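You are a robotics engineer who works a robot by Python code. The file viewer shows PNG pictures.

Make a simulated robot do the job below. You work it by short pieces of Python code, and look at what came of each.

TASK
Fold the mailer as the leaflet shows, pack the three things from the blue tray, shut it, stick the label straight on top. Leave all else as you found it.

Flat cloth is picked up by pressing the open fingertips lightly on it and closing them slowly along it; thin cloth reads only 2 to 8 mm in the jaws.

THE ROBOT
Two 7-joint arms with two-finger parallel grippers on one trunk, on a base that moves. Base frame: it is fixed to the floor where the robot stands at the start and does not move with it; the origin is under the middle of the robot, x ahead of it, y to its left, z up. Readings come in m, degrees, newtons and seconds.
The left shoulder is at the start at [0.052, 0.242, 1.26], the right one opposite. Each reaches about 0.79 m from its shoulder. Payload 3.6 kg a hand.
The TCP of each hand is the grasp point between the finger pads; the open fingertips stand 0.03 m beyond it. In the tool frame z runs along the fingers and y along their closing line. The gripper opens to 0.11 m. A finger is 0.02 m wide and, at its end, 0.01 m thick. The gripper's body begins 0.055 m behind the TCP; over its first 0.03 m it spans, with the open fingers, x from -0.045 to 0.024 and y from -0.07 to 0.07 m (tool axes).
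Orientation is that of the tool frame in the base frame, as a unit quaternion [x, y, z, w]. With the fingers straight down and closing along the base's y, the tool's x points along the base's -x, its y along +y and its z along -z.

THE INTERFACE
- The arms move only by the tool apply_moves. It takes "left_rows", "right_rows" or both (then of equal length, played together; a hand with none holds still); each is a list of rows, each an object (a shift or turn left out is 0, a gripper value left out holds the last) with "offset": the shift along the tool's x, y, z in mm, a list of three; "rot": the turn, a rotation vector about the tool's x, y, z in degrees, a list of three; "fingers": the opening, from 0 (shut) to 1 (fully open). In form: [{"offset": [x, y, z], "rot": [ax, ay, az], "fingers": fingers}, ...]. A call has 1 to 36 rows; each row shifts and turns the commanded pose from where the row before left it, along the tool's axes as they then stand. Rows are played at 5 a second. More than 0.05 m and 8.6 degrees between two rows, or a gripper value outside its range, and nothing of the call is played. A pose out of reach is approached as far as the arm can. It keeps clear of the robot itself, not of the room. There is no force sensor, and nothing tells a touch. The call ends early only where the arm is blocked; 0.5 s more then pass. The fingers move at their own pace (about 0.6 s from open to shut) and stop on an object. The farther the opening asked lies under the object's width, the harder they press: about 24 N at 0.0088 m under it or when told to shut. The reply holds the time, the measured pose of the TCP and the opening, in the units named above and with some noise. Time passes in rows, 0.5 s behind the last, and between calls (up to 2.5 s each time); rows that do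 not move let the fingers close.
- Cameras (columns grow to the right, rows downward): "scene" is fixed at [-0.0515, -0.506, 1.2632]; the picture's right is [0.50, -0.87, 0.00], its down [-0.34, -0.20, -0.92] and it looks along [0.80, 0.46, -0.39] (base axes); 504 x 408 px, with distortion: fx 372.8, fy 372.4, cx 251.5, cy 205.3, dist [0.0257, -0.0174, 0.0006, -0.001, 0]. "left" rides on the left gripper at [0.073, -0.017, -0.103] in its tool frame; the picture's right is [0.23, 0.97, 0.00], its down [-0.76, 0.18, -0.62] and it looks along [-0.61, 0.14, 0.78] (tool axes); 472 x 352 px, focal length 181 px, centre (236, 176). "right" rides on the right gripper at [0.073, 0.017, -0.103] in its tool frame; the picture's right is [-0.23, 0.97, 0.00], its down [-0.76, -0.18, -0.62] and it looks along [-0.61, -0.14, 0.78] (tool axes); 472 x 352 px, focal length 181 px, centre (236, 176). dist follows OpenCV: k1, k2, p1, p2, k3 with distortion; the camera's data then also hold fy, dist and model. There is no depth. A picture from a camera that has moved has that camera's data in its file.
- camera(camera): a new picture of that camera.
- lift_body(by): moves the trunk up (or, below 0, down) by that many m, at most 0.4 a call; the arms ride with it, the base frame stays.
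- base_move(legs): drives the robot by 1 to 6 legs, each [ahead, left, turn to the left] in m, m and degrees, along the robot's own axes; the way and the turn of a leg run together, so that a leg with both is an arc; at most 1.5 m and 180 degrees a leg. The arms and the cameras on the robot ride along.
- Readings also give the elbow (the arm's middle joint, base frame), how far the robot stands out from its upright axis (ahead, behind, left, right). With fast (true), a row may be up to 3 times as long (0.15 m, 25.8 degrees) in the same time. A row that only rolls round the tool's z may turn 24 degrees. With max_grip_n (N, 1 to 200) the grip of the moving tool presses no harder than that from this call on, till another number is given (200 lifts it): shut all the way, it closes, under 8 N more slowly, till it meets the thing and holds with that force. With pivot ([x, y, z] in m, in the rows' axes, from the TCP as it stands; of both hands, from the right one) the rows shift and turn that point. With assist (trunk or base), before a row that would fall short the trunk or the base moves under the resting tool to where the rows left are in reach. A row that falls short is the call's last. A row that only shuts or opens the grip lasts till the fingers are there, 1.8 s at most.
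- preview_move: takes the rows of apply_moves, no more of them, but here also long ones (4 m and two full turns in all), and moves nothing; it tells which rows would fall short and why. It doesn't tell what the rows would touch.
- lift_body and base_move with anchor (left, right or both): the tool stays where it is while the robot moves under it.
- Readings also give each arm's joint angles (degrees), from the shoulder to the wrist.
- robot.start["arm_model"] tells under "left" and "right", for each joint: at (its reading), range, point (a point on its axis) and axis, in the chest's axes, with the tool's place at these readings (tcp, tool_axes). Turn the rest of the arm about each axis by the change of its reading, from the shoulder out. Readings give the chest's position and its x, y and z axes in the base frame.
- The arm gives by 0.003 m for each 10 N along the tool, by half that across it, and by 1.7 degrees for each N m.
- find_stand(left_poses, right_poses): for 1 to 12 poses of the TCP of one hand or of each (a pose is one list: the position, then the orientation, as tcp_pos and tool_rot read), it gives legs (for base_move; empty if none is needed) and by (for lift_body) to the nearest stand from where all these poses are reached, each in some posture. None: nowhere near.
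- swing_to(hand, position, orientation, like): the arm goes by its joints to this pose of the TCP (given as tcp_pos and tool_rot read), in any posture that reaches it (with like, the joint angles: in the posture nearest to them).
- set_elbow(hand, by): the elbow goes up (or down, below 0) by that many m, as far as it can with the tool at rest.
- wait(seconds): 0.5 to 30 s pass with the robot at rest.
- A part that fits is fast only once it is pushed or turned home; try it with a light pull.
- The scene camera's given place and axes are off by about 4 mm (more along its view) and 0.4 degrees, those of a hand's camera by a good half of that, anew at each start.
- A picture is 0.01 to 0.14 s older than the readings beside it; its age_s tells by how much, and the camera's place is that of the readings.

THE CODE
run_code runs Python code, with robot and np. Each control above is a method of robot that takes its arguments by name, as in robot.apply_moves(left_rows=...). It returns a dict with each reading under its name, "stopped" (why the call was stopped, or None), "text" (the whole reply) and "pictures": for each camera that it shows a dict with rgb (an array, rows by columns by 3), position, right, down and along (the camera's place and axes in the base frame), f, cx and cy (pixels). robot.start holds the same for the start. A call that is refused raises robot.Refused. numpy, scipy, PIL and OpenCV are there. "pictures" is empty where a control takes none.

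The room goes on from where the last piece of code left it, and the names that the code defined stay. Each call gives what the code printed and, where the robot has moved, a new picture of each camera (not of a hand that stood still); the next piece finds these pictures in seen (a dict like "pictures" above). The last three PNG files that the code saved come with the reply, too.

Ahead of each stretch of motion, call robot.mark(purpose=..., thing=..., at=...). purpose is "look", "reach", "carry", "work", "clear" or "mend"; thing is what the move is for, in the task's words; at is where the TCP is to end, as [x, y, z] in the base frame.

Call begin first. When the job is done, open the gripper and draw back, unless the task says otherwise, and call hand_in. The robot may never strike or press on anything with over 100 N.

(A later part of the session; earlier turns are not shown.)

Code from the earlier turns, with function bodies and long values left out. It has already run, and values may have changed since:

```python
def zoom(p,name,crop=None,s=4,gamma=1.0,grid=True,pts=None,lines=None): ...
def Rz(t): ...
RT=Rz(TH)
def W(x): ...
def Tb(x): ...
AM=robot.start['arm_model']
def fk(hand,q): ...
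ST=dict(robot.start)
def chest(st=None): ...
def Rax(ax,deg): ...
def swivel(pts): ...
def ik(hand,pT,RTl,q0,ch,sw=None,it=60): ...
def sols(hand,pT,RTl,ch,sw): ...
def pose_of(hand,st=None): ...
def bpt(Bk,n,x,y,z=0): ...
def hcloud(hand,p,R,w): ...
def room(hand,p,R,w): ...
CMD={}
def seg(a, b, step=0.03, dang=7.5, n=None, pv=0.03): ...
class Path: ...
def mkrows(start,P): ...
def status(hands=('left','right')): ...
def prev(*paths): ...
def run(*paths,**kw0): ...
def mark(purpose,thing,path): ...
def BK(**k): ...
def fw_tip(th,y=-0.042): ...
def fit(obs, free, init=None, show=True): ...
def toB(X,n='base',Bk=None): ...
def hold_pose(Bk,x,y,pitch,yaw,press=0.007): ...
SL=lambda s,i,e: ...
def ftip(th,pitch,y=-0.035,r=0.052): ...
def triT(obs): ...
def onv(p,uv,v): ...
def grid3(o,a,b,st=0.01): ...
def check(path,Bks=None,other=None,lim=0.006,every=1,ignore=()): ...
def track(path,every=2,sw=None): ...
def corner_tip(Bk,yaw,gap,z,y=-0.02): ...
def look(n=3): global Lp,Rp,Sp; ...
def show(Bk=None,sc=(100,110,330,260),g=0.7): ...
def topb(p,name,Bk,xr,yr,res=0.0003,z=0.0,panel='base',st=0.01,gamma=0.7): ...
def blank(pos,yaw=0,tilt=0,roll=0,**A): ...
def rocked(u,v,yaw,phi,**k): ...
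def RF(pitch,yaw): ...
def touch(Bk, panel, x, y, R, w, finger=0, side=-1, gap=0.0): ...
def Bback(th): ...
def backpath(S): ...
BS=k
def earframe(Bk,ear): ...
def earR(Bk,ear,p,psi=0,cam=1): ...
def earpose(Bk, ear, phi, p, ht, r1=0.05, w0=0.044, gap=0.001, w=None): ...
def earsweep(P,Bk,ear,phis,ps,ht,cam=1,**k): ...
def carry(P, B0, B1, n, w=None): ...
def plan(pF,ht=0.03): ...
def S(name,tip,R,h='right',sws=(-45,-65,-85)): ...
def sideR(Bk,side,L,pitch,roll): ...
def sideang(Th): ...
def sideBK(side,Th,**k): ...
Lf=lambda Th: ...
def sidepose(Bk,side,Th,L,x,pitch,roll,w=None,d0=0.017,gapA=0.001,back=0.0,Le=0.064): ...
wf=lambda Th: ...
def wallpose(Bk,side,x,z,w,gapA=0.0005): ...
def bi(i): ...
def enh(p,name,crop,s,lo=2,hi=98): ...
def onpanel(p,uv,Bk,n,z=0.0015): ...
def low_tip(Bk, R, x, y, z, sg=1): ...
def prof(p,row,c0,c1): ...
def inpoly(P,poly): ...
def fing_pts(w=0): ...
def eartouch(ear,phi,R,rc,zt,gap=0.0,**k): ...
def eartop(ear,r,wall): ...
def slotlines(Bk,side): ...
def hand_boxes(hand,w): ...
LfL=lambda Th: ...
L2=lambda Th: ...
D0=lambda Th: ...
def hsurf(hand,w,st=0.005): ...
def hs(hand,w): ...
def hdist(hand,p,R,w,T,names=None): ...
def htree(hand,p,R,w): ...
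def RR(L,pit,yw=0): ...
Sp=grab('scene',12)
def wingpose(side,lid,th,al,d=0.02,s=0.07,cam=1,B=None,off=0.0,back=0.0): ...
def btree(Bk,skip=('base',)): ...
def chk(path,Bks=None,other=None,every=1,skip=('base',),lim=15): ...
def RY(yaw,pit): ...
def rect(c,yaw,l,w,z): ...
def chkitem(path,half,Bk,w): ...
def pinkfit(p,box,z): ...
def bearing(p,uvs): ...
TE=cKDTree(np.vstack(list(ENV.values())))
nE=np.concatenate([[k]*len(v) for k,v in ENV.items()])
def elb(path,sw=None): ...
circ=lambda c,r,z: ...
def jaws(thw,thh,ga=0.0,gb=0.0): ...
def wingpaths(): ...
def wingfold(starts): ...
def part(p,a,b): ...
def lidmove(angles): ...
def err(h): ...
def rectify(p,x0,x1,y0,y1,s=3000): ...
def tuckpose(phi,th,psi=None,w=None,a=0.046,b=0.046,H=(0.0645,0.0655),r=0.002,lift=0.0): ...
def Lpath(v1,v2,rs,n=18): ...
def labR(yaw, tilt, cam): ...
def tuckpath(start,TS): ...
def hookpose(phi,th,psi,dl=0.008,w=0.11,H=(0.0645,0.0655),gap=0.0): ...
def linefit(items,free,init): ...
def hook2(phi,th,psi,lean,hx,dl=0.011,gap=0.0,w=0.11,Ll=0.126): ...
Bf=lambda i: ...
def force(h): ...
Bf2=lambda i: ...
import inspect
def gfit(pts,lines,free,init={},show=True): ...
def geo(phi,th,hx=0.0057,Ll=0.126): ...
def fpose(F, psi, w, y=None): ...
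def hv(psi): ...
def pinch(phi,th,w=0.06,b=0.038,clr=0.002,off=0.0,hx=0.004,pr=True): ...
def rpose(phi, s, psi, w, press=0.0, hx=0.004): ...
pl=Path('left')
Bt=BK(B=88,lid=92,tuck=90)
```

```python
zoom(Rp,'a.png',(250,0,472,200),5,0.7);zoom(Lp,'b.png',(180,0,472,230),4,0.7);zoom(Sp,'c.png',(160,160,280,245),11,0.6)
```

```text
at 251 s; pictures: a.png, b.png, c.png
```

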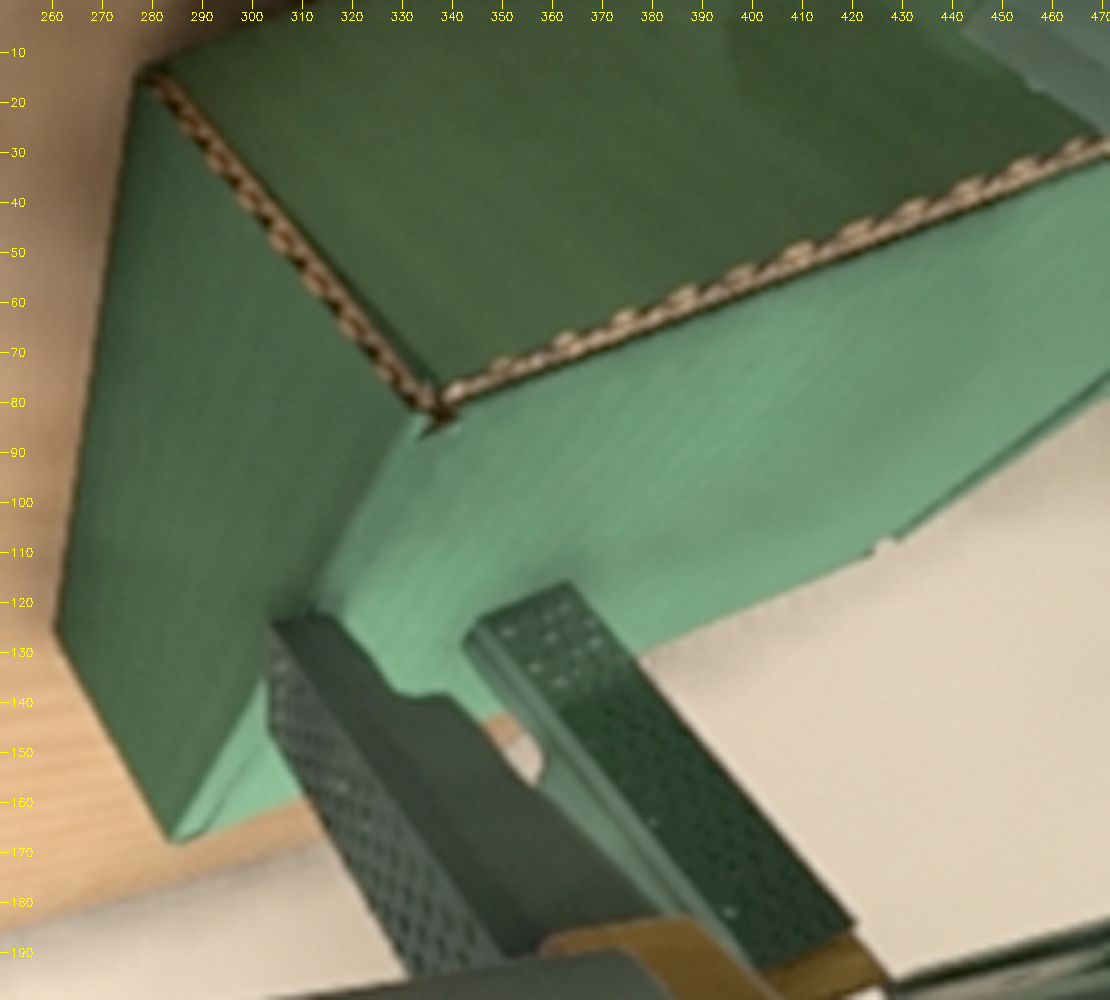

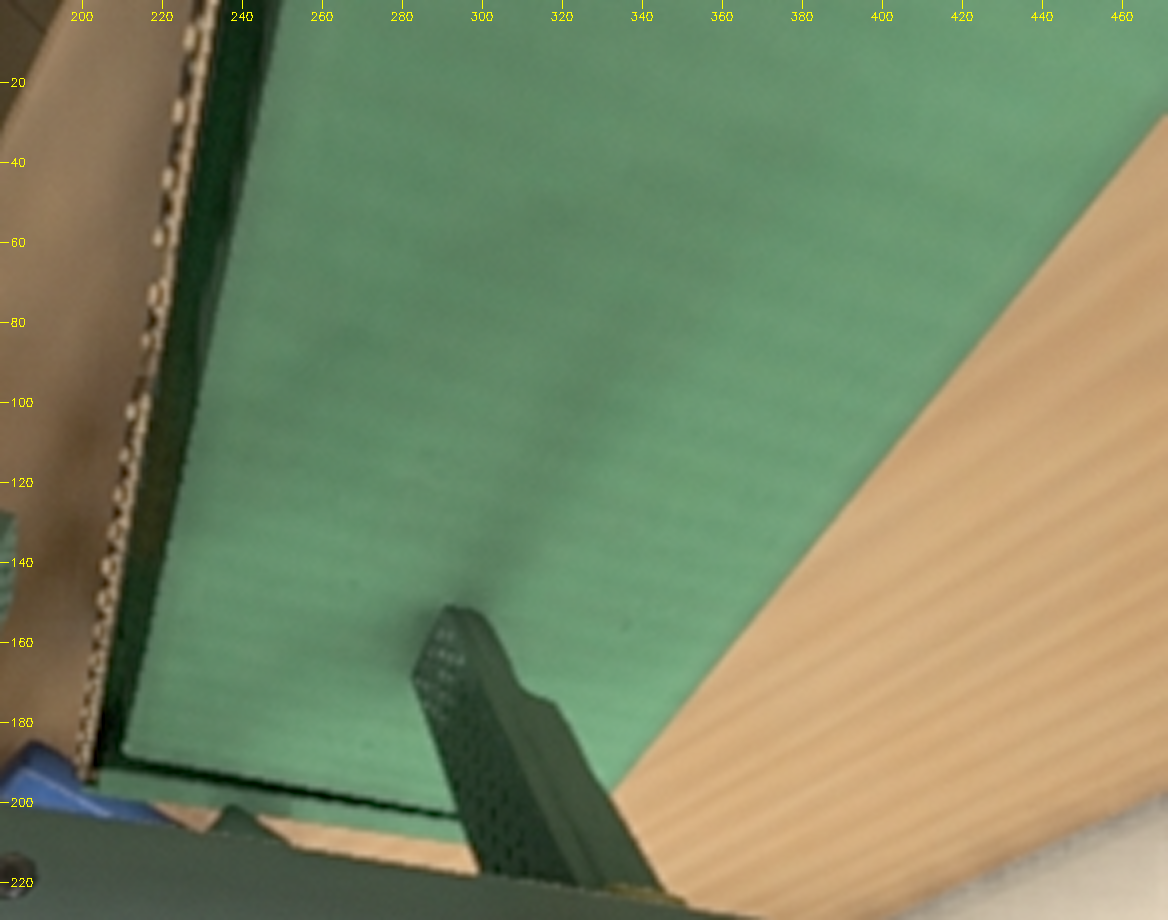

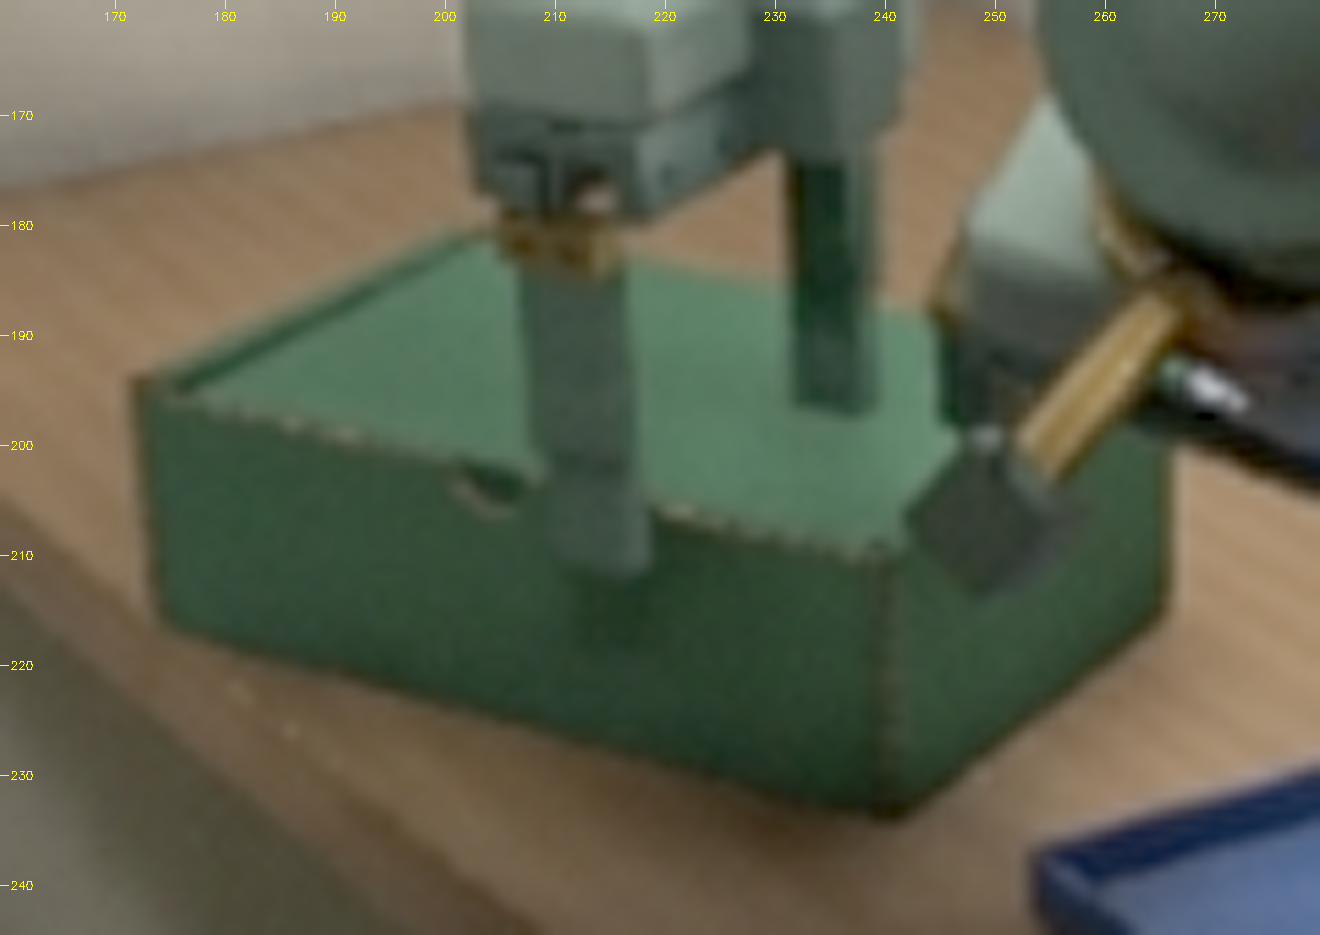

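```python
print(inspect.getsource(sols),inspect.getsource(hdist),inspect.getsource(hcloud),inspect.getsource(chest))
def armclr(pts):
    # pts: joint points in the counter frame
    out={}
    X=np.vstack([np.linspace(pts[1],pts[3],12),np.linspace(pts[3],pts[5],12)]);r=np.r_[[0.06]*12,np.linspace(0.058,0.045,12)]
    def dbox(lo,hi): return (np.linalg.norm(np.maximum(0,np.maximum(np.array(lo)-X,X-np.array(hi))),axis=1)-r).min()
    out['post']=dbox([0.49,-2,0],[0.53,-0.311,3]);out['counter']=dbox([0.529,-2,0],[2,2,0.85]);out['disp']=dbox([0.555,-0.26,0],[0.7,-0.14,0.905])
    return {k:round(v*1000) for k,v in out.items()}
for cam in (-1,1):
    for sw in (20,0,-20,-40,-60,-80,-100,-130,-160):
        R=labR(0,0,cam)
        for q,pts in sols('right',np.array([0.52,-0.199,0.904])-0.03*R[:,2],R,chest(),sw):
            print(cam,sw,q.round().astype(int).tolist(),pts[3].round(2),armclr(pts))
```

```text
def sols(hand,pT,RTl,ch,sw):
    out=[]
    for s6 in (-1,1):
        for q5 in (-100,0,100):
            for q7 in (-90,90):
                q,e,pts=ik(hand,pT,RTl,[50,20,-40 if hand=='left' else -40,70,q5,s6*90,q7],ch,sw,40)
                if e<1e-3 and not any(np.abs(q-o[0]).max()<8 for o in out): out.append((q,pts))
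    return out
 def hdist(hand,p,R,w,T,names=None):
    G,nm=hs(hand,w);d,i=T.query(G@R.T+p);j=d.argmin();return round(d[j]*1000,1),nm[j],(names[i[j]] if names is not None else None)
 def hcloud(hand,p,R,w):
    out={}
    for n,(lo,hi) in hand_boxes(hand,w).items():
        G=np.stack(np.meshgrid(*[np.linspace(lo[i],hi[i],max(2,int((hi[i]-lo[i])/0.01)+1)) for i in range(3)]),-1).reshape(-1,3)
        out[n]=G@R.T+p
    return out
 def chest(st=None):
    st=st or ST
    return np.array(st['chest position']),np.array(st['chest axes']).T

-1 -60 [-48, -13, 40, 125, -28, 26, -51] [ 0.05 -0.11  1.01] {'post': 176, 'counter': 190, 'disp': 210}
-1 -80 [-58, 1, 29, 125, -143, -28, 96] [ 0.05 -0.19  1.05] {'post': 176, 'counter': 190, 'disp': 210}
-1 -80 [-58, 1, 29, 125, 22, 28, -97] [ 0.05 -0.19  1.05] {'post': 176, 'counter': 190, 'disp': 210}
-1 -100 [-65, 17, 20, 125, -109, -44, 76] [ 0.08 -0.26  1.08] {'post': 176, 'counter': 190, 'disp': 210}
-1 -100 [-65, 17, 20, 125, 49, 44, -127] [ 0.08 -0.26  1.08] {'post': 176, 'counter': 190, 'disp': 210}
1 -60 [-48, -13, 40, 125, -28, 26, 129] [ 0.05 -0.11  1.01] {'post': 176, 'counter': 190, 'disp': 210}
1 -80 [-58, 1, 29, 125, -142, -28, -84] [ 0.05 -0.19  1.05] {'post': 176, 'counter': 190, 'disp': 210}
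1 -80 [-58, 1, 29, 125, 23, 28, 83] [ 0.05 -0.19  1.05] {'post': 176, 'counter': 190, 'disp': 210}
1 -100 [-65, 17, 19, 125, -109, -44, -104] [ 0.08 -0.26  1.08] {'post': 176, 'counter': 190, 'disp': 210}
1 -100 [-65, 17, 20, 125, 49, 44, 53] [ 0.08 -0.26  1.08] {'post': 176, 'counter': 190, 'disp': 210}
at 251 s; pictures: none, as the robot has not moved
```

```python
rng_=np.array(AM['right']['range']);RS=np.random.RandomState(0)
def allsols(h,tip,R,n=120,ch=None):
    out=[];ch=ch or chest()
    for k in range(n):
        q,e,pts=ik(h,np.array(tip)-0.03*R[:,2],R,RS.uniform(rng_[:,0]*0.9,rng_[:,1]*0.9),ch,None,50)
        if e<1e-3 and not any(np.abs(q-o[0]).max()<15 for o in out): out.append((q,pts))
    return out
def FKc(h,q,ch=None):
    c,C=ch or chest();p,R,pts,_=fk(h,q);return Tb(C@p+c),RT.T@C@R,Tb(pts@C.T+c)
p,R=pose_of('right');q0=np.array(ST['right_joint angles']);print(FKc('right',q0)[0]-p,np.abs(FKc('right',q0)[1]-R).max())
for cam in (-1,1):
    for q,pts in sorted(allsols('right',[0.52,-0.199,0.904],labR(0,0,cam)),key=lambda a:a[0][0]):
        print(cam,q.round().astype(int).tolist(),pts[3].round(2),armclr(pts)['post'])
```

```text
[ 0.0014 -0.0009  0.0003] 0.0018408906960025728
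-1 [-66, 74, -18, 125, -42, -121, 93] [ 0.34 -0.36  1.14] 93
-1 [-66, 74, -18, 125, 55, 121, -170] [ 0.34 -0.36  1.14] 93
-1 [-65, 17, 20, 125, 48, 43, -127] [ 0.08 -0.26  1.08] 176
-1 [-63, 11, 23, 125, -119, -37, 81] [ 0.07 -0.23  1.07] 176
-1 [-58, 2, 29, 125, 24, 28, -99] [ 0.05 -0.19  1.05] 176
-1 [-54, -5, 33, 125, -164, -25, 114] [ 0.04 -0.15  1.03] 176
-1 [-54, 80, -33, 125, -32, -132, 101] [ 0.37 -0.35  1.14] 62
-1 [-53, -7, 35, 125, -4, 25, -71] [ 0.04 -0.14  1.02] 176
-1 [-48, -12, 40, 125, -27, 26, -52] [ 0.04 -0.11  1.01] 176
-1 [-48, -13, 41, 125, 164, -27, 144] [ 0.05 -0.11  1.01] 176
-1 [-38, -22, 52, 125, 138, -37, 172] [ 0.07 -0.05  0.98] 176
-1 [-37, -23, 53, 125, -63, 38, -26] [ 0.07 -0.04  0.97] 175
-1 [-26, 83, -64, 125, -22, -143, 109] [ 0.39 -0.34  1.14] 36
-1 [2, 84, -95, 125, 42, 150, 172] [ 0.41 -0.33  1.14] 21
-1 [6, 84, -99, 125, -13, -151, 117] [ 0.41 -0.33  1.14] 19
-1 [25, 83, -119, 125, -6, -158, 124] [ 0.42 -0.33  1.13] 9
-1 [34, -22, 128, 125, -141, 125, -42] [0.35 0.09 0.92] 176
-1 [36, 82, -130, 125, 32, 164, 161] [ 0.43 -0.32  1.13] 2
-1 [41, -16, 137, 125, 135, -144, -123] [0.4  0.07 0.93] 176
-1 [46, -10, 142, 125, 148, -164, -108] [0.43 0.06 0.94] 176
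-1 [126, 100, 147, 125, -33, -132, 100] [ 0.37 -0.35  1.14] 63
-1 [145, 97, 125, 125, -24, -140, 107] [ 0.39 -0.34  1.14] 41
-1 [170, 96, 98, 125, -17, -147, 113] [ 0.4  -0.34  1.14] 27
1 [-63, 12, 22, 125, -117, -38, -100] [ 0.07 -0.24  1.07] 176
1 [-58, 2, 29, 125, 24, 29, 81] [ 0.05 -0.19  1.05] 176
1 [-55, 79, -33, 125, 51, 132, 4] [ 0.37 -0.35  1.14] 63
1 [-54, -5, 33, 125, -164, -25, -66] [ 0.04 -0.15  1.03] 176
1 [-48, -13, 40, 125, -28, 26, 130] [ 0.05 -0.11  1.01] 176
1 [-45, -17, 44, 125, 153, -29, -24] [ 0.05 -0.08  0.99] 176
1 [-42, 82, -47, 125, -27, -138, -75] [ 0.38 -0.34  1.14] 48
1 [-37, -23, 53, 125, 137, -38, -6] [ 0.07 -0.04  0.97] 175
1 [-24, 83, -67, 125, -21, -143, -70] [ 0.4  -0.34  1.14] 35
1 [-21, 84, -70, 125, 45, 144, -4] [ 0.4  -0.34  1.14] 33
1 [-2, 84, -90, 125, 43, 149, -7] [ 0.41 -0.33  1.14] 23
1 [17, 84, -110, 125, 39, 155, -11] [ 0.42 -0.33  1.14] 14
1 [36, 82, -130, 125, 1, -164, -50] [ 0.43 -0.32  1.13] 2
1 [36, 82, -130, 125, 32, 164, -19] [ 0.43 -0.32  1.13] 2
1 [42, -15, 137, 125, 135, -145, 58] [0.4  0.07 0.93] 176
1 [43, -14, 138, 125, -164, 148, 119] [0.41 0.07 0.93] 176
1 [46, -10, 142, 125, 148, -164, 72] [0.43 0.06 0.94] 176
1 [126, 100, 147, 125, 51, 132, 4] [ 0.37 -0.35  1.14] 63
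1 [147, 97, 123, 125, -24, -141, -72] [ 0.39 -0.34  1.14] 40
1 [170, 96, 98, 125, 44, 147, -6] [ 0.4  -0.34  1.14] 27
1 [170, 96, 98, 125, -17, -147, -67] [ 0.4  -0.34  1.14] 27
at 251 s; pictures: none, as the robot has not moved
```

```python
BS.update(B=88,lid=93,tuck=88,F=89);Bk=BK()
TBk=btree(Bk,())
def jsim(h,qa,qb,n=14,w=0.06,other=None,pr=True):
    m={}
    for s in np.linspace(0,1,n+1):
        q=qa+(np.array(qb)-qa)*s;p,R,pts=FKc(h,q);a=armclr(pts);a['box']=hdist(h,p,R,w,*TBk)[0];a['env']=hdist(h,p,R,w,TE,nE)[0];a['tab']=room(h,p,R,w)['table']
        if pr: print(round(s,2),(p+0.03*R[:,2]).round(2),'z',R[:,2].round(1),'elb',pts[3].round(2),'wr',pts[5].round(2),a)
        for k,v in a.items(): m[k]=min(m.get(k,1e9),v)
    return m
p,R=pose_of('right');t0=p+0.03*R[:,2]
q1,e,pts=ik('right',p+[-0.03,-0.02,0.05],R,q0,chest());print(q1.round(),e)
for qb in ([-58,2,29,125,24,28,81],[-58,2,29,125,-143,-28,96],[-48,-13,40,125,-28,26,130]):
    print(qb);jsim('right',q1,qb,10)
```

```text
[ 111.   60. -125.  126.   60.  -46.   94.] 0.00011171920434166776
[-58, 2, 29, 125, 24, 28, 81]
0.0 [0.66 0.17 0.94] z [ 0.4  0.5 -0.8] elb [ 0.55 -0.21  1.22] wr [0.58 0.05 1.11] {'post': 44, 'counter': 214, 'disp': 215, 'box': np.float64(50.2), 'env': np.float64(71.9), 'tab': 90}
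0.1 [0.59 0.25 0.93] z [ 0.2  0.7 -0.7] elb [ 0.57 -0.18  1.18] wr [0.56 0.1  1.09] {'post': 78, 'counter': 192, 'disp': 193, 'box': np.float64(12.8), 'env': np.float64(81.9), 'tab': 78}
0.2 [0.52 0.31 0.95] z [-0.   0.8 -0.5] elb [ 0.57 -0.15  1.12] wr [0.53 0.13 1.07] {'post': 102, 'counter': 174, 'disp': 151, 'box': np.float64(38.3), 'env': np.float64(127.7), 'tab': 88}
0.3 [0.47 0.36 0.99] z [-0.1  0.9 -0.3] elb [ 0.55 -0.14  1.05] wr [0.5  0.15 1.05] {'post': 115, 'counter': 142, 'disp': 87, 'box': np.float64(80.2), 'env': np.float64(165.8), 'tab': 137}
0.4 [0.46 0.37 1.04] z [-0.1  1.  -0. ] elb [ 0.51 -0.13  0.99] wr [0.49 0.15 1.04] {'post': 120, 'counter': 82, 'disp': 38, 'box': np.float64(104.6), 'env': np.float64(186.6), 'tab': 179}
0.5 [0.5  0.36 1.07] z [0.1 1.  0.2] elb [ 0.45 -0.13  0.94] wr [0.48 0.14 1.02] {'post': 123, 'counter': 63, 'disp': 56, 'box': np.float64(106.8), 'env': np.float64(171.7), 'tab': 155}
0.6 [0.55 0.3  1.06] z [0.3 0.9 0.3] elb [ 0.37 -0.14  0.91] wr [0.48 0.11 0.99] {'post': 147, 'counter': 92, 'disp': 117, 'box': np.float64(88.0), 'env': np.float64(144.7), 'tab': 123}
0.7 [0.61 0.21 1.02] z [0.6 0.7 0.3] elb [ 0.28 -0.16  0.9 ] wr [0.47 0.06 0.95] {'post': 198, 'counter': 70, 'disp': 147, 'box': np.float64(70.1), 'env': np.float64(93.0), 'tab': 79}
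0.8 [0.62 0.09 0.96] z [0.8 0.5 0.2] elb [ 0.19 -0.17  0.92] wr [ 0.44 -0.02  0.91] {'post': 226, 'counter': 64, 'disp': 127, 'box': np.float64(102.0), 'env': np.float64(53.9), 'tab': 31}
0.9 [ 0.59 -0.06  0.91] z [1.  0.2 0.1] elb [ 0.11 -0.19  0.97] wr [ 0.38 -0.11  0.89] {'post': 189, 'counter': 110, 'disp': 135, 'box': np.float64(250.6), 'env': np.float64(19.9), 'tab': 24}
1.0 [ 0.52 -0.2   0.9 ] z [ 1.  0. -0.] elb [ 0.05 -0.19  1.05] wr [ 0.3  -0.2   0.91] {'post': 173, 'counter': 189, 'disp': 208, 'box': np.float64(383.3), 'env': np.float64(43.0), 'tab': 8170}
[-58, 2, 29, 125, -143, -28, 96]
0.0 [0.66 0.17 0.94] z [ 0.4  0.5 -0.8] elb [ 0.55 -0.21  1.22] wr [0.58 0.05 1.11] {'post': 44, 'counter': 214, 'disp': 215, 'box': np.float64(50.2), 'env': np.float64(71.9), 'tab': 90}
0.1 [0.63 0.25 0.95] z [ 0.3  0.7 -0.6] elb [ 0.57 -0.18  1.18] wr [0.56 0.1  1.09] {'post': 78, 'counter': 192, 'disp': 193, 'box': np.float64(35.8), 'env': np.float64(101.0), 'tab': 101}
0.2 [0.6  0.32 0.98] z [ 0.3  0.9 -0.4] elb [ 0.57 -0.15  1.12] wr [0.53 0.13 1.07] {'post': 102, 'counter': 174, 'disp': 151, 'box': np.float64(65.9), 'env': np.float64(136.4), 'tab': 129}
0.3 [0.57 0.35 1.02] z [ 0.3  0.9 -0.1] elb [ 0.55 -0.14  1.05] wr [0.5  0.15 1.05] {'post': 115, 'counter': 142, 'disp': 87, 'box': np.float64(101.4), 'env': np.float64(161.7), 'tab': 169}
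0.4 [0.58 0.35 1.07] z [0.4 0.9 0.1] elb [ 0.51 -0.13  0.99] wr [0.49 0.15 1.04] {'post': 120, 'counter': 82, 'disp': 38, 'box': np.float64(91.8), 'env': np.float64(168.0), 'tab': 167}
0.5 [0.61 0.31 1.08] z [0.6 0.8 0.3] elb [ 0.45 -0.13  0.94] wr [0.48 0.14 1.02] {'post': 123, 'counter': 63, 'disp': 56, 'box': np.float64(76.3), 'env': np.float64(146.3), 'tab': 116}
0.6 [0.65 0.23 1.07] z [0.8 0.6 0.3] elb [ 0.37 -0.14  0.91] wr [0.48 0.11 0.99] {'post': 147, 'counter': 92, 'disp': 117, 'box': np.float64(56.1), 'env': np.float64(94.8), 'tab': 86}
0.7 [0.66 0.13 1.02] z [0.9 0.3 0.3] elb [ 0.28 -0.16  0.9 ] wr [0.47 0.06 0.95] {'post': 198, 'counter': 70, 'disp': 147, 'box': np.float64(90.0), 'env': np.float64(46.4), 'tab': 39}
0.8 [0.64 0.02 0.97] z [0.9 0.2 0.3] elb [ 0.19 -0.17  0.92] wr [ 0.44 -0.02  0.91] {'post': 226, 'counter': 64, 'disp': 127, 'box': np.float64(154.9), 'env': np.float64(46.6), 'tab': -5}
0.9 [ 0.59 -0.09  0.92] z [1.  0.1 0.2] elb [ 0.11 -0.19  0.97] wr [ 0.38 -0.11  0.89] {'post': 188, 'counter': 110, 'disp': 135, 'box': np.float64(273.7), 'env': np.float64(37.1), 'tab': 37}
1.0 [ 0.52 -0.2   0.9 ] z [ 1.  0. -0.] elb [ 0.05 -0.19  1.05] wr [ 0.3  -0.2   0.91] {'post': 173, 'counter': 189, 'disp': 208, 'box': np.float64(409.9), 'env': np.float64(43.1), 'tab': 8170}
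[-48, -13, 40, 125, -28, 26, 130]
0.0 [0.66 0.17 0.94] z [ 0.4  0.5 -0.8] elb [ 0.55 -0.21  1.22] wr [0.58 0.05 1.11] {'post': 44, 'counter': 214, 'disp': 215, 'box': np.float64(50.2), 'env': np.float64(71.9), 'tab': 90}
0.1 [0.6  0.27 0.95] z [ 0.2  0.7 -0.7] elb [ 0.58 -0.17  1.18] wr [0.55 0.11 1.1 ] {'post': 87, 'counter': 202, 'disp': 202, 'box': np.float64(32.6), 'env': np.float64(106.1), 'tab': 98}
0.2 [0.53 0.34 0.99] z [ 0.   0.9 -0.4] elb [ 0.58 -0.14  1.12] wr [0.52 0.15 1.09] {'post': 120, 'counter': 195, 'disp': 157, 'box': np.float64(64.9), 'env': np.float64(159.3), 'tab': 129}
0.3 [0.48 0.39 1.06] z [-0.1  1.  -0.1] elb [ 0.56 -0.11  1.06] wr [0.5  0.17 1.09] {'post': 142, 'counter': 146, 'disp': 94, 'box': np.float64(124.3), 'env': np.float64(212.5), 'tab': 186}
0.4 [0.48 0.39 1.12] z [-0.   1.   0.2] elb [ 0.52 -0.09  0.99] wr [0.49 0.18 1.09] {'post': 156, 'counter': 83, 'disp': 45, 'box': np.float64(157.0), 'env': np.float64(221.6), 'tab': 215}
0.5 [0.53 0.36 1.16] z [0.1 0.9 0.4] elb [ 0.46 -0.09  0.94] wr [0.5  0.17 1.07] {'post': 165, 'counter': 53, 'disp': 55, 'box': np.float64(158.5), 'env': np.float64(201.5), 'tab': 187}
0.6 [0.6  0.3  1.15] z [0.4 0.8 0.5] elb [ 0.38 -0.09  0.9 ] wr [0.51 0.13 1.04] {'post': 187, 'counter': 90, 'disp': 121, 'box': np.float64(133.0), 'env': np.float64(169.0), 'tab': 143}
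0.7 [0.65 0.2  1.09] z [0.7 0.6 0.5] elb [ 0.29 -0.1   0.89] wr [0.51 0.07 0.99] {'post': 232, 'counter': 87, 'disp': 152, 'box': np.float64(100.5), 'env': np.float64(123.9), 'tab': 103}
0.8 [0.66 0.07 1.01] z [0.9 0.4 0.4] elb [ 0.2 -0.1  0.9] wr [ 0.47 -0.01  0.93] {'post': 243, 'counter': 53, 'disp': 113, 'box': np.float64(129.5), 'env': np.float64(61.5), 'tab': 66}
0.9 [ 0.61 -0.07  0.94] z [1.  0.2 0.2] elb [ 0.12 -0.11  0.94] wr [ 0.4  -0.1   0.89] {'post': 182, 'counter': 90, 'disp': 113, 'box': np.float64(254.2), 'env': np.float64(36.9), 'tab': 18}
1.0 [ 0.52 -0.2   0.9 ] z [ 1. -0. -0.] elb [ 0.05 -0.11  1.01] wr [ 0.3 -0.2  0.9] {'post': 177, 'counter': 190, 'disp': 210, 'box': np.float64(381.0), 'env': np.float64(42.5), 'tab': 8170}
at 251 s; pictures: none, as the robot has not moved
```

```python
def minmove(h,P,q,ch=None,every=1,pr=True):
    Q=[]
    for i,(p,R,w) in enumerate(P):
        q,e,pts=ik(h,p,R,q,ch or chest(),None);Q.append(q)
        if pr and (i%every==0 or i==len(P)-1): print(i,q.round().astype(int),round(e,4),'elb',pts[3].round(2),'wr',pts[5].round(2),armclr(pts))
    return Q
for cam,qs in ((1,[-50,-2,32,125,10,25,95]),(-1,[-50,-2,32,125,10,25,-85]),(-1,[-58,2,29,125,-143,-28,96])):
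    R=labR(0,0,cam);pc=Path('right',(np.array([0.50,-0.199,0.91])-0.03*R[:,2],R,0.0))
    tp=bpt(Bk,'base',-0.032,-0.012,0.083)
    pc.via([[0.5,-0.15,0.96],[0.56,0.1,0.98],tp+[-0.02,-0.02,0.05],tp],labR(25.3,10,cam),step=0.04)
    print(cam,qs);minmove('right',pc.P,np.array(qs,float),every=2)
```

```text
1 [-50, -2, 32, 125, 10, 25, 95]
0 [-61  -6  29 134   9  23  95] 0.0001 elb [ 0.02 -0.15  1.06] wr [ 0.28 -0.17  0.94] {'post': 204, 'counter': 217, 'disp': 230}
2 [-60 -10  21 144   7  11  93] 0.0073 elb [ 0.02 -0.13  1.05] wr [ 0.29 -0.12  0.96] {'post': 232, 'counter': 216, 'disp': 223}
4 [-53 -14   9 144   3  -2  88] 0.0508 elb [ 0.03 -0.09  1.02] wr [ 0.31 -0.05  0.96] {'post': 271, 'counter': 201, 'disp': 222}
6 [-44 -19  -4 144  -2 -13  83] 0.0432 elb [ 0.05 -0.05  0.99] wr [0.33 0.02 0.97] {'post': 271, 'counter': 186, 'disp': 237}
8 [-34 -23 -14 143 -16 -21  89] 0.0008 elb [ 0.08 -0.01  0.97] wr [0.35 0.08 1.  ] {'post': 271, 'counter': 185, 'disp': 267}
10 [-24 -23 -22 133 -34 -28 106] 0.0002 elb [0.12 0.02 0.94] wr [0.37 0.15 1.  ] {'post': 271, 'counter': 173, 'disp': 307}
12 [-13 -23 -24 119 -43 -31 118] 0.0002 elb [0.16 0.04 0.92] wr [0.39 0.21 0.98] {'post': 271, 'counter': 142, 'disp': 328}
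13 [ -8 -23 -21 111 -45 -28 121] 0.0002 elb [0.18 0.05 0.92] wr [0.41 0.22 0.95] {'post': 271, 'counter': 112, 'disp': 321}
-1 [-50, -2, 32, 125, 10, 25, -85]
0 [-61  -6  29 134   9  23 -85] 0.0001 elb [ 0.02 -0.15  1.06] wr [ 0.28 -0.17  0.94] {'post': 204, 'counter': 217, 'disp': 230}
2 [-60 -10  21 144   7  11 -87] 0.0073 elb [ 0.02 -0.13  1.05] wr [ 0.29 -0.12  0.96] {'post': 232, 'counter': 216, 'disp': 223}
4 [-53 -14   9 144   3  -2 -92] 0.0509 elb [ 0.03 -0.09  1.02] wr [ 0.31 -0.05  0.96] {'post': 271, 'counter': 201, 'disp': 222}
6 [-44 -19  -4 144  -2 -13 -97] 0.0433 elb [ 0.05 -0.05  0.99] wr [0.33 0.02 0.97] {'post': 271, 'counter': 186, 'disp': 237}
8 [-34 -23 -14 143 -16 -21 -91] 0.0008 elb [ 0.08 -0.01  0.97] wr [0.35 0.08 1.  ] {'post': 271, 'counter': 185, 'disp': 267}
10 [-24 -23 -22 133 -34 -29 -74] 0.0002 elb [0.12 0.02 0.94] wr [0.37 0.15 1.  ] {'post': 271, 'counter': 173, 'disp': 307}
12 [-13 -23 -24 119 -43 -31 -62] 0.0002 elb [0.16 0.04 0.92] wr [0.39 0.21 0.98] {'post': 271, 'counter': 142, 'disp': 328}
13 [ -8 -23 -21 111 -45 -28 -59] 0.0002 elb [0.18 0.05 0.92] wr [0.41 0.22 0.95] {'post': 271, 'counter': 112, 'disp': 321}
-1 [-58, 2, 29, 125, -143, -28, 96]
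0 [ -64   -2   27  134 -144  -26   94] 0.0 elb [ 0.03 -0.17  1.07] wr [ 0.28 -0.17  0.94] {'post': 204, 'counter': 217, 'disp': 230}
2 [ -60   -7   20  144 -151  -12   82] 0.0073 elb [ 0.02 -0.14  1.06] wr [ 0.29 -0.12  0.96] {'post': 232, 'counter': 216, 'disp': 223}
4 [ -53  -14    9  144 -161    2   70] 0.0508 elb [ 0.03 -0.09  1.02] wr [ 0.31 -0.05  0.96] {'post': 271, 'counter': 201, 'disp': 222}
6 [ -44  -23   -2  144 -164   14   51] 0.0435 elb [ 0.05 -0.03  1.  ] wr [0.33 0.02 0.97] {'post': 271, 'counter': 186, 'disp': 237}
8 [ -37  -23  -10  143 -164   21   36] 0.0392 elb [ 0.07 -0.01  0.98] wr [0.35 0.06 0.99] {'post': 271, 'counter': 182, 'disp': 254}
10 [ -32  -23  -14  135 -164   23   28] 0.0708 elb [ 0.09 -0.    0.96] wr [0.36 0.1  0.97] {'post': 271, 'counter': 161, 'disp': 272}
12 [ -21  -23  -10  122 -164   22   26] 0.0908 elb [0.13 0.02 0.93] wr [0.4  0.13 0.93] {'post': 271, 'counter': 110, 'disp': 271}
13 [ -14  -23   -6  114 -164   19   27] 0.0961 elb [0.16 0.03 0.92] wr [0.43 0.14 0.9 ] {'post': 271, 'counter': 71, 'disp': 263}
at 251 s; pictures: none, as the robot has not moved
```

```python
def synth(bu,bv,hd):
    # chest for a base at counter (bu,bv), heading hd (counter frame)
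    c,C=chest();x,y,h0=ST['robot x, y, heading'];b0=np.array([x,y,0]);Rz=Rax([0,0,1],hd-25-h0)
    return W(np.array([bu,bv,0]))+Rz@(c-b0),Rz@C
print(Tb(np.array([0.1692,0.0718,0])))
for st in [(0.04,0.15,0),(0.03,0.10,0),(0.02,0.13,8)]:
    ch=synth(*st);print('STAND',st,'shoulders',FKc('left',ST['left_joint angles'],ch)[2][1].round(2),FKc('right',q0,ch)[2][1].round(2),'R tip',(lambda a:(a[0]+0.03*a[1][:,2]).round(2))(FKc('right',q1,ch)))
    for cam in (1,):
        R=labR(0,0,cam)
        for sw in (-20,-50,-80):
            for q,pts in sols('right',np.array([0.573,-0.199,0.904])-0.03*R[:,2],R,ch,sw): print(' pick',cam,sw,q.round().astype(int).tolist(),pts[3].round(2))
        R=labR(25.3,10,cam)
        for sw in (-30,-60):
            for q,pts in sols('right',tp-0.03*R[:,2],R,ch,sw): print(' place',cam,sw,q.round().astype(int).tolist(),pts[3].round(2))
    t,R,w=fpose((0.03,0.067),90,0.0,y=-0.012)
    q,e,pts=ik('left',t-0.03*R[:,2],R,ST['left_joint angles'],ch,95);print(' left',q.round(),round(e,4),pts[3].round(2),np.linalg.norm(pts[5]-pts[1]).round(3))
```

```text
[0.123  0.1366 0.    ]
STAND (0.04, 0.15, 0) shoulders [0.11 0.39 1.2 ] [ 0.11 -0.09  1.2 ] R tip [ 0.54 -0.05  0.94]
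 pick 1 -20 [-6, 14, 9, 109, -134, 9, -124] [ 0.06 -0.17  0.9 ]
 pick 1 -20 [-6, 14, 9, 109, 49, -9, 62] [ 0.06 -0.17  0.9 ]
 pick 1 -50 [-6, 38, -10, 109, -63, -22, -162] [ 0.08 -0.28  0.95]
 pick 1 -50 [-6, 38, -10, 109, 106, 22, 6] [ 0.08 -0.28  0.95]
 pick 1 -80 [9, 59, -40, 109, -55, -50, -137] [ 0.13 -0.35  1.02]
 pick 1 -80 [9, 59, -40, 109, 99, 50, 17] [ 0.13 -0.35  1.02]
 place 1 -30 [35, -7, -60, 80, -30, -48, 166] [ 0.26 -0.03  0.93]
 place 1 -30 [35, -7, -60, 80, 125, 48, -39] [ 0.26 -0.03  0.93]
 place 1 -60 [53, -1, -83, 80, -17, -62, -169] [ 0.33 -0.05  0.98]
 place 1 -60 [53, -1, -83, 80, 129, 62, -22] [ 0.33 -0.05  0.98]
 left [ 92.  21. -95.  54. 119. -97.  -1.] 0.0001 [0.41 0.48 1.16] 0.56
STAND (0.03, 0.1, 0) shoulders [0.1  0.34 1.2 ] [ 0.1  -0.14  1.2 ] R tip [ 0.53 -0.1   0.94]
 pick 1 -20 [-4, 15, -1, 110, -23, -10, 132] [ 0.06 -0.22  0.9 ]
 pick 1 -20 [-4, 15, -1, 110, 152, 10, -53] [ 0.06 -0.22  0.9 ]
 pick 1 -50 [1, 38, -22, 110, -55, -34, -165] [ 0.09 -0.32  0.94]
 pick 1 -50 [1, 38, -22, 110, 107, 34, -2] [ 0.09 -0.32  0.94]
 pick 1 -80 [23, 57, -57, 110, -45, -60, -139] [ 0.16 -0.39  1.02]
 pick 1 -80 [23, 57, -57, 110, 102, 60, 8] [ 0.16 -0.39  1.02]
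 place 1 -30 [40, -16, -62, 65, 120, 46, -32] [ 0.27 -0.03  0.96]
 place 1 -60 [55, -12, -84, 65, -19, -59, -166] [ 0.32 -0.05  1.  ]
 place 1 -60 [55, -11, -84, 65, 129, 59, -18] [ 0.32 -0.05  1.  ]
 left [ 92.  24. -95.  50. 120. -97.  -9.] 0.0 [0.4  0.44 1.16] 0.568
STAND (0.02, 0.13, 8) shoulders [0.06 0.38 1.2 ] [ 0.12 -0.1   1.2 ] R tip [ 0.54 -0.    0.94]
 pick 1 -20 [-10, 12, 16, 111, -146, 7, -111] [ 0.06 -0.18  0.9 ]
 pick 1 -20 [-10, 13, 16, 111, 35, -7, 75] [ 0.06 -0.18  0.9 ]
 pick 1 -50 [-14, 36, -1, 111, -63, -25, -161] [ 0.08 -0.29  0.95]
 pick 1 -50 [-14, 36, -1, 111, 105, 25, 6] [ 0.08 -0.29  0.95]
 pick 1 -80 [-5, 59, -26, 111, -54, -53, -136] [ 0.14 -0.36  1.03]
 pick 1 -80 [-5, 59, -26, 111, 98, 53, 16] [ 0.14 -0.36  1.03]
 place 1 -30 [36, -4, -56, 80, -30, -50, 168] [ 0.27 -0.03  0.93]
 place 1 -30 [36, -3, -56, 80, 124, 50, -38] [ 0.28 -0.03  0.93]
 place 1 -60 [53, 4, -79, 80, -16, -65, -167] [ 0.34 -0.06  0.98]
 place 1 -60 [53, 4, -79, 80, 128, 65, -22] [ 0.34 -0.06  0.98]
 left [  84.   -6.  -41.   18.   72. -107.  -21.] 0.0643 [0.37 0.38 1.17] 0.603
at 251 s; pictures: none, as the robot has not moved
```

```python
pr_=Path('right');R=CMD['right'][1]
pr_.to(d=[-0.003,-0.004,0.02],n=1).to(d=[-0.015,-0.008,0.03],w=0.06,n=1).to(d=[-0.012,0.0,0.02],w=0.04,n=1)
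chk(pr_,Bk,None);elb(pr_);
q1,e,pts=ik('right',pr_.cur[0],pr_.cur[1],q0,chest(),swivel(fk('right',q0)[2]));print(q1.round(),pts[3].round(3),armclr(pts))
pl=Path('left');pl.to(d=[0,0,0.015],n=1)
t,R,w=fpose((0.0,0.13),90,0.03,y=-0.02);pl.via([pl.tip+[0,0,0.03],t],R,w,n=3)
chk(pl,Bk,pr_)
NS=(0.04,0.21,0);ql=np.array(ST['left_joint angles'])
for s in np.linspace(0,1,9):
    ch=synth(0.123+(NS[0]-0.123)*s,0.1366+(NS[1]-0.1366)*s,25.2*(1-s));p,R,pts=FKc('right',q1,ch)
    ql,e,ptl=ik('left',pl.cur[0],pl.cur[1],ql,ch,97)
    print(round(s,2),(p+0.03*R[:,2]).round(2),pts[3].round(2),armclr(pts),hdist('right',p,R,0.04,TE,nE),hdist('right',p,R,0.04,*TBk),'L',round(e,4),np.linalg.norm(ptl[5]-ptl[1]).round(3),ptl[3].round(2))
chN=synth(*NS)
R=labR(0,0,-1)
for sw in (-50,-65,-80,-100):
    for q,pts in sols('right',np.array([0.51,-0.199,0.93])-0.03*R[:,2],R,chN,sw): print(' pre',sw,q.round().astype(int).tolist(),pts[3].round(2))
R=labR(25.3,10,-1)
for sw in (-30,-50,-70):
    for q,pts in sols('right',tp-0.03*R[:,2],R,chN,sw): print(' place',sw,q.round().astype(int).tolist(),pts[3].round(2))
```

```text
right 0 ['tipp-PR 8']
elbow vmin [ 0.561 -0.196  1.243] end q [ 117.   56. -128.  126.   64.  -48.   95.] 0.0
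[ 117.   56. -128.  126.   64.  -48.   95.] [ 0.561 -0.196  1.243] {'post': 59, 'counter': 228, 'disp': 235}
  left 0 ['tipp-lid 12']
0.0 [0.66 0.17 0.95] [ 0.56 -0.2   1.24] {'post': 59, 'counter': 228, 'disp': 235} (np.float64(85.3), np.str_('tipm'), np.str_('tray')) (np.float64(57.2), np.str_('tipp'), np.str_('PR')) L 0.0 0.573 [0.39 0.45 1.19]
0.12 [0.65 0.15 0.95] [ 0.53 -0.21  1.24] {'post': 41, 'counter': 228, 'disp': 229} (np.float64(85.3), np.str_('tipm'), np.str_('tray')) (np.float64(65.3), np.str_('tipp'), np.str_('SR')) L 0.0 0.571 [0.39 0.46 1.19]
0.25 [0.64 0.13 0.95] [ 0.5  -0.22  1.24] {'post': 28, 'counter': 228, 'disp': 224} (np.float64(85.3), np.str_('tipm'), np.str_('tray')) (np.float64(77.9), np.str_('tipp'), np.str_('SR')) L 0.0 0.569 [0.4  0.47 1.19]
0.38 [0.63 0.11 0.95] [ 0.47 -0.24  1.24] {'post': 19, 'counter': 228, 'disp': 220} (np.float64(85.4), np.str_('tipm'), np.str_('tray')) (np.float64(93.9), np.str_('tipp'), np.str_('SR')) L 0.0 0.567 [0.4  0.47 1.2 ]
0.5 [0.61 0.09 0.95] [ 0.44 -0.25  1.24] {'post': 24, 'counter': 228, 'disp': 218} (np.float64(85.3), np.str_('tipm'), np.str_('tray')) (np.float64(111.8), np.str_('tipp'), np.str_('SR')) L 0.0 0.565 [0.41 0.48 1.2 ]
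0.62 [0.6  0.07 0.95] [ 0.4  -0.26  1.24] {'post': 44, 'counter': 230, 'disp': 217} (np.float64(86.4), np.str_('tipm'), np.str_('tray')) (np.float64(130.8), np.str_('tipp'), np.str_('SR')) L 0.0 0.563 [0.41 0.49 1.2 ]
0.75 [0.58 0.05 0.95] [ 0.37 -0.26  1.24] {'post': 71, 'counter': 234, 'disp': 216} (np.float64(90.9), np.str_('tipm'), np.str_('tray')) (np.float64(151.1), np.str_('tipp'), np.str_('SR')) L 0.0 0.561 [0.41 0.49 1.2 ]
0.88 [0.56 0.03 0.95] [ 0.33 -0.27  1.24] {'post': 103, 'counter': 239, 'disp': 219} (np.float64(99.1), np.str_('tipm'), np.str_('tray')) (np.float64(172.9), np.str_('tipp'), np.str_('SR')) L 0.0 0.559 [0.42 0.5  1.2 ]
1.0 [0.54 0.01 0.95] [ 0.29 -0.28  1.24] {'post': 132, 'counter': 247, 'disp': 225} (np.float64(110.3), np.str_('tipm'), np.str_('tray')) (np.float64(195.8), np.str_('tipp'), np.str_('SR')) L 0.0 0.557 [0.42 0.5  1.2 ]
 pre -50 [-23, 33, 13, 117, -70, -5, 18] [ 0.   -0.2   0.96]
 pre -50 [-23, 33, 13, 117, 104, 5, -162] [ 0.   -0.2   0.96]
 pre -65 [-25, 45, 6, 117, -76, -20, 38] [ 0.01 -0.25  1.  ]
 pre -65 [-25, 45, 6, 117, 94, 20, -152] [ 0.01 -0.25  1.  ]
 pre -80 [-26, 58, -3, 117, -70, -35, 48] [ 0.04 -0.29  1.04]
 pre -80 [-26, 57, -3, 117, 92, 35, -150] [ 0.04 -0.29  1.04]
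 pre -100 [-17, 74, -22, 117, -60, -56, 60] [ 0.09 -0.33  1.1 ]
 pre -100 [-18, 73, -21, 117, 91, 55, -149] [ 0.09 -0.32  1.1 ]
 place -30 [31, 2, -56, 91, -24, -46, -22] [ 0.25 -0.02  0.92]
 place -30 [31, 2, -56, 91, 132, 46, 135] [ 0.25 -0.02  0.92]
 place -50 [44, 8, -72, 91, -20, -56, -1] [ 0.3  -0.04  0.95]
 place -50 [44, 8, -72, 91, 130, 56, 149] [ 0.3  -0.05  0.95]
 place -70 [57, 10, -89, 91, -13, -66, 17] [ 0.35 -0.06  1.  ]
 place -70 [57, 10, -89, 91, 131, 66, 162] [ 0.35 -0.06  1.  ]
at 251 s; pictures: none, as the robot has not moved
```

```python
pl=Path('left');pl.to(d=[0,0,0.012],n=1).to(d=[0,0,0.02],n=1)
t,R,w=fpose((-0.008,0.135),94,0.014,y=-0.015);pl.via([pl.tip+[0,0,0.02],t],R,w,n=3)
pr_=Path('right');pr_.hold(1).to(d=[-0.003,-0.004,0.02],n=1).to(d=[-0.012,-0.008,0.028],n=1).to(d=[-0.012,-0.003,0.018],w=0.07,n=1).to(d=[-0.006,0.0,0.008],w=0.04,n=1)
chk(pl,Bk,pr_);chk(pr_,Bk,pl);elb(pr_);prev(pl,pr_)
mark('clear','mailer lid',pl);run(pl,pr_);look(1)
show(BK(lid=92),sc=(150,130,300,245))
```

```text
left 0 ['tipp-lid 9']
  right 0 ['tipp-PR 1', 'tipm-tray 8']
  right 1 ['tipp-PR 8']
elbow vmin [ 0.558 -0.199  1.246] end q [ 118.   57. -129.  127.   64.  -48.   95.] 0.0
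left 5 every row is in reach
right 5 every row is in reach
left tip [0.6351 0.3271 0.9657] err mm [-0.2  1.5 -0.8] rot [-0.1 -0.   0.3] w 0.0144 q [  99   -2  -94   63  121 -103    8] elb [0.382 0.481 1.2  ] sw 98
right tip [0.6562 0.1679 0.9506] err mm [-0.2 -0.8  1. ] rot [ 0.5 -0.3 -0.2] w 0.0405 q [ 113   60 -123  127   65  -52   94] elb [ 0.556 -0.207  1.23 ] sw -106
at 254 s; pictures: scene, right, left, a.png, b.png, c.png
```

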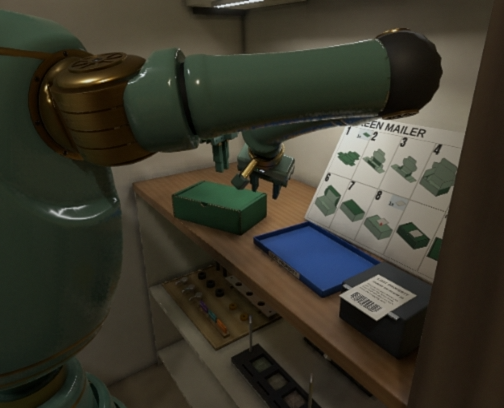

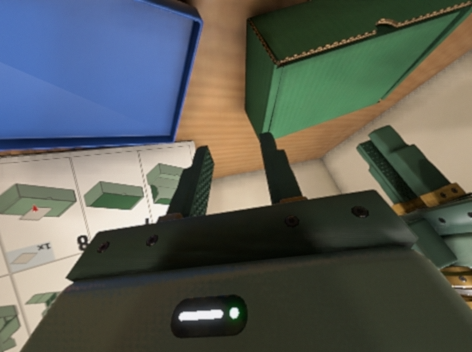

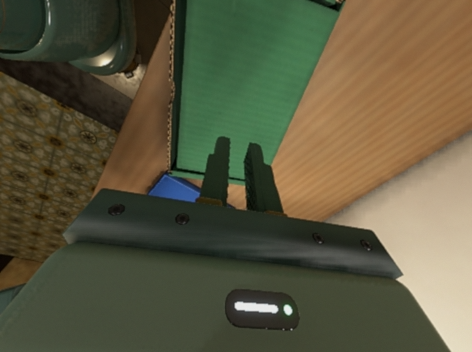

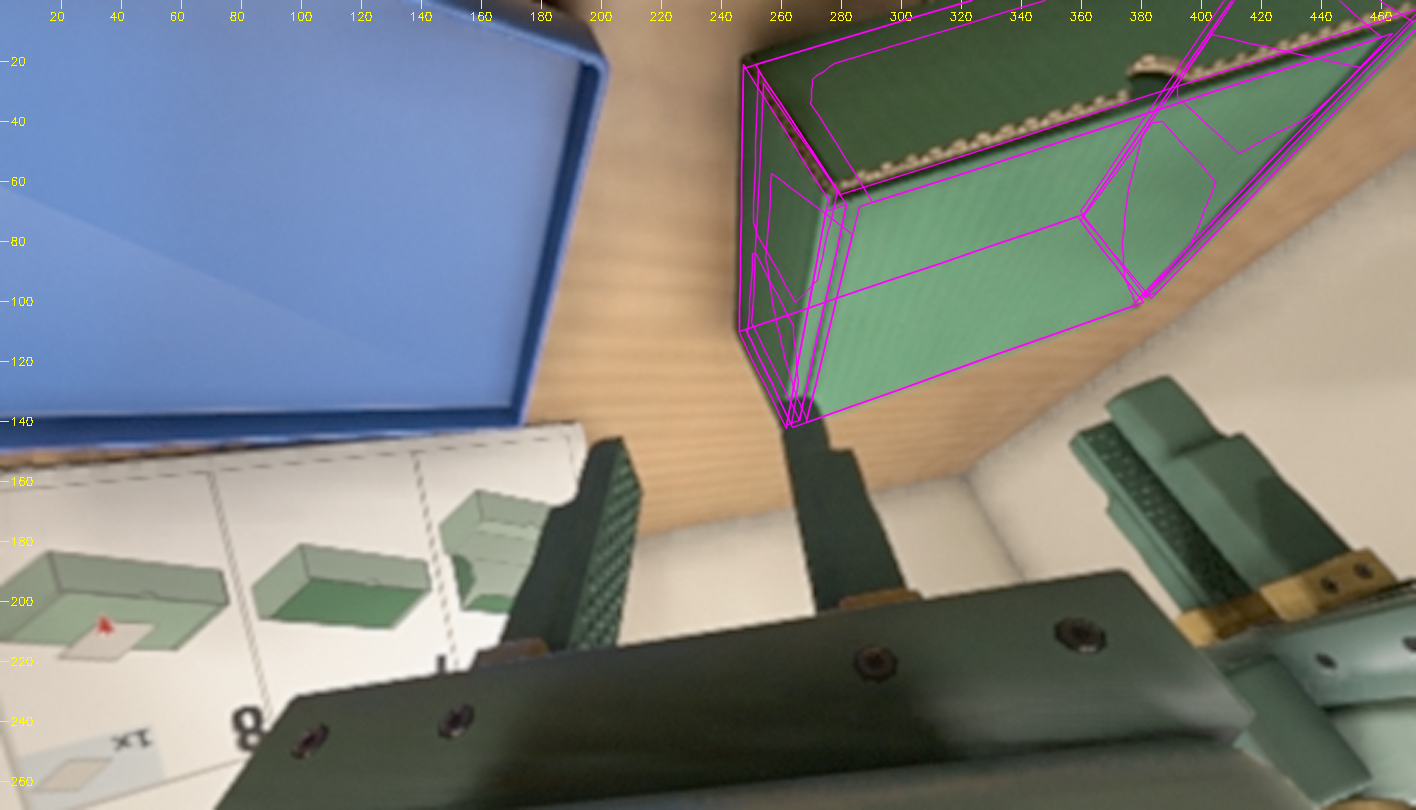

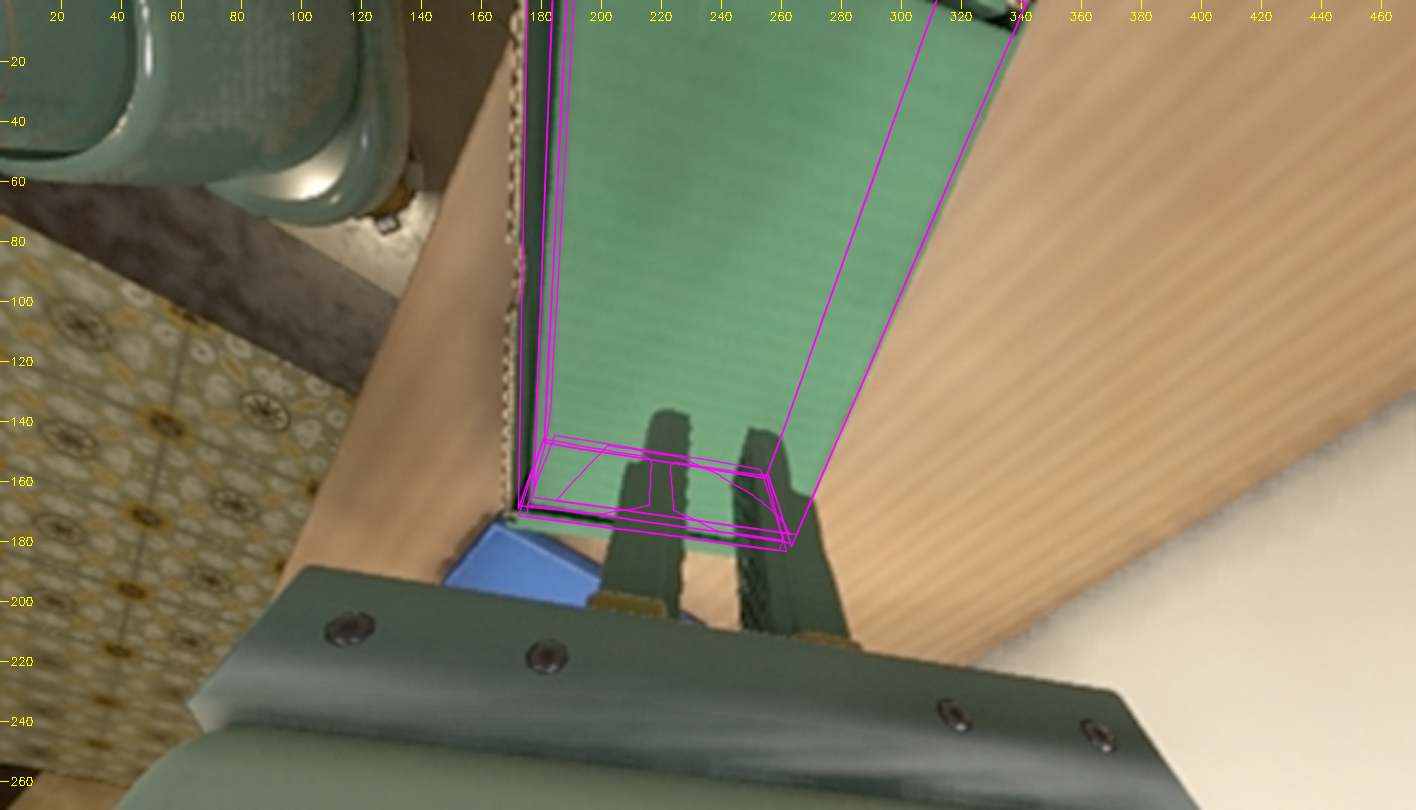

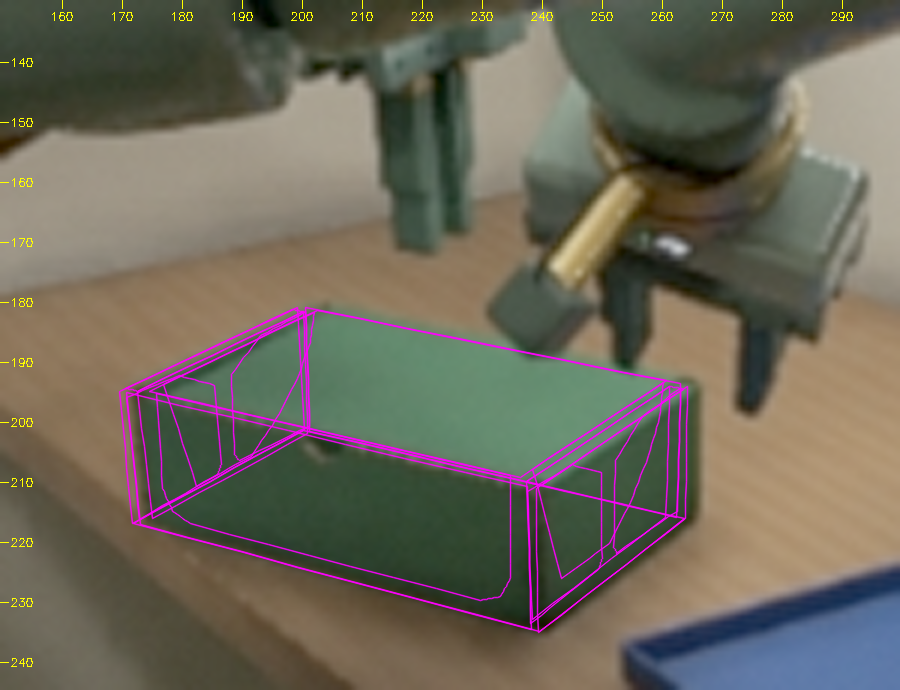

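```python
P254=(Sp,Rp,Lp)
zoom(Lp,'a.png',(150,0,360,200),6,0.7);zoom(Rp,'b.png',(230,0,472,160),5,0.7);zoom(Sp,'c.png',(300,150,470,370),6,0.8)
```

```text
at 254 s; pictures: a.png, b.png, c.png
```

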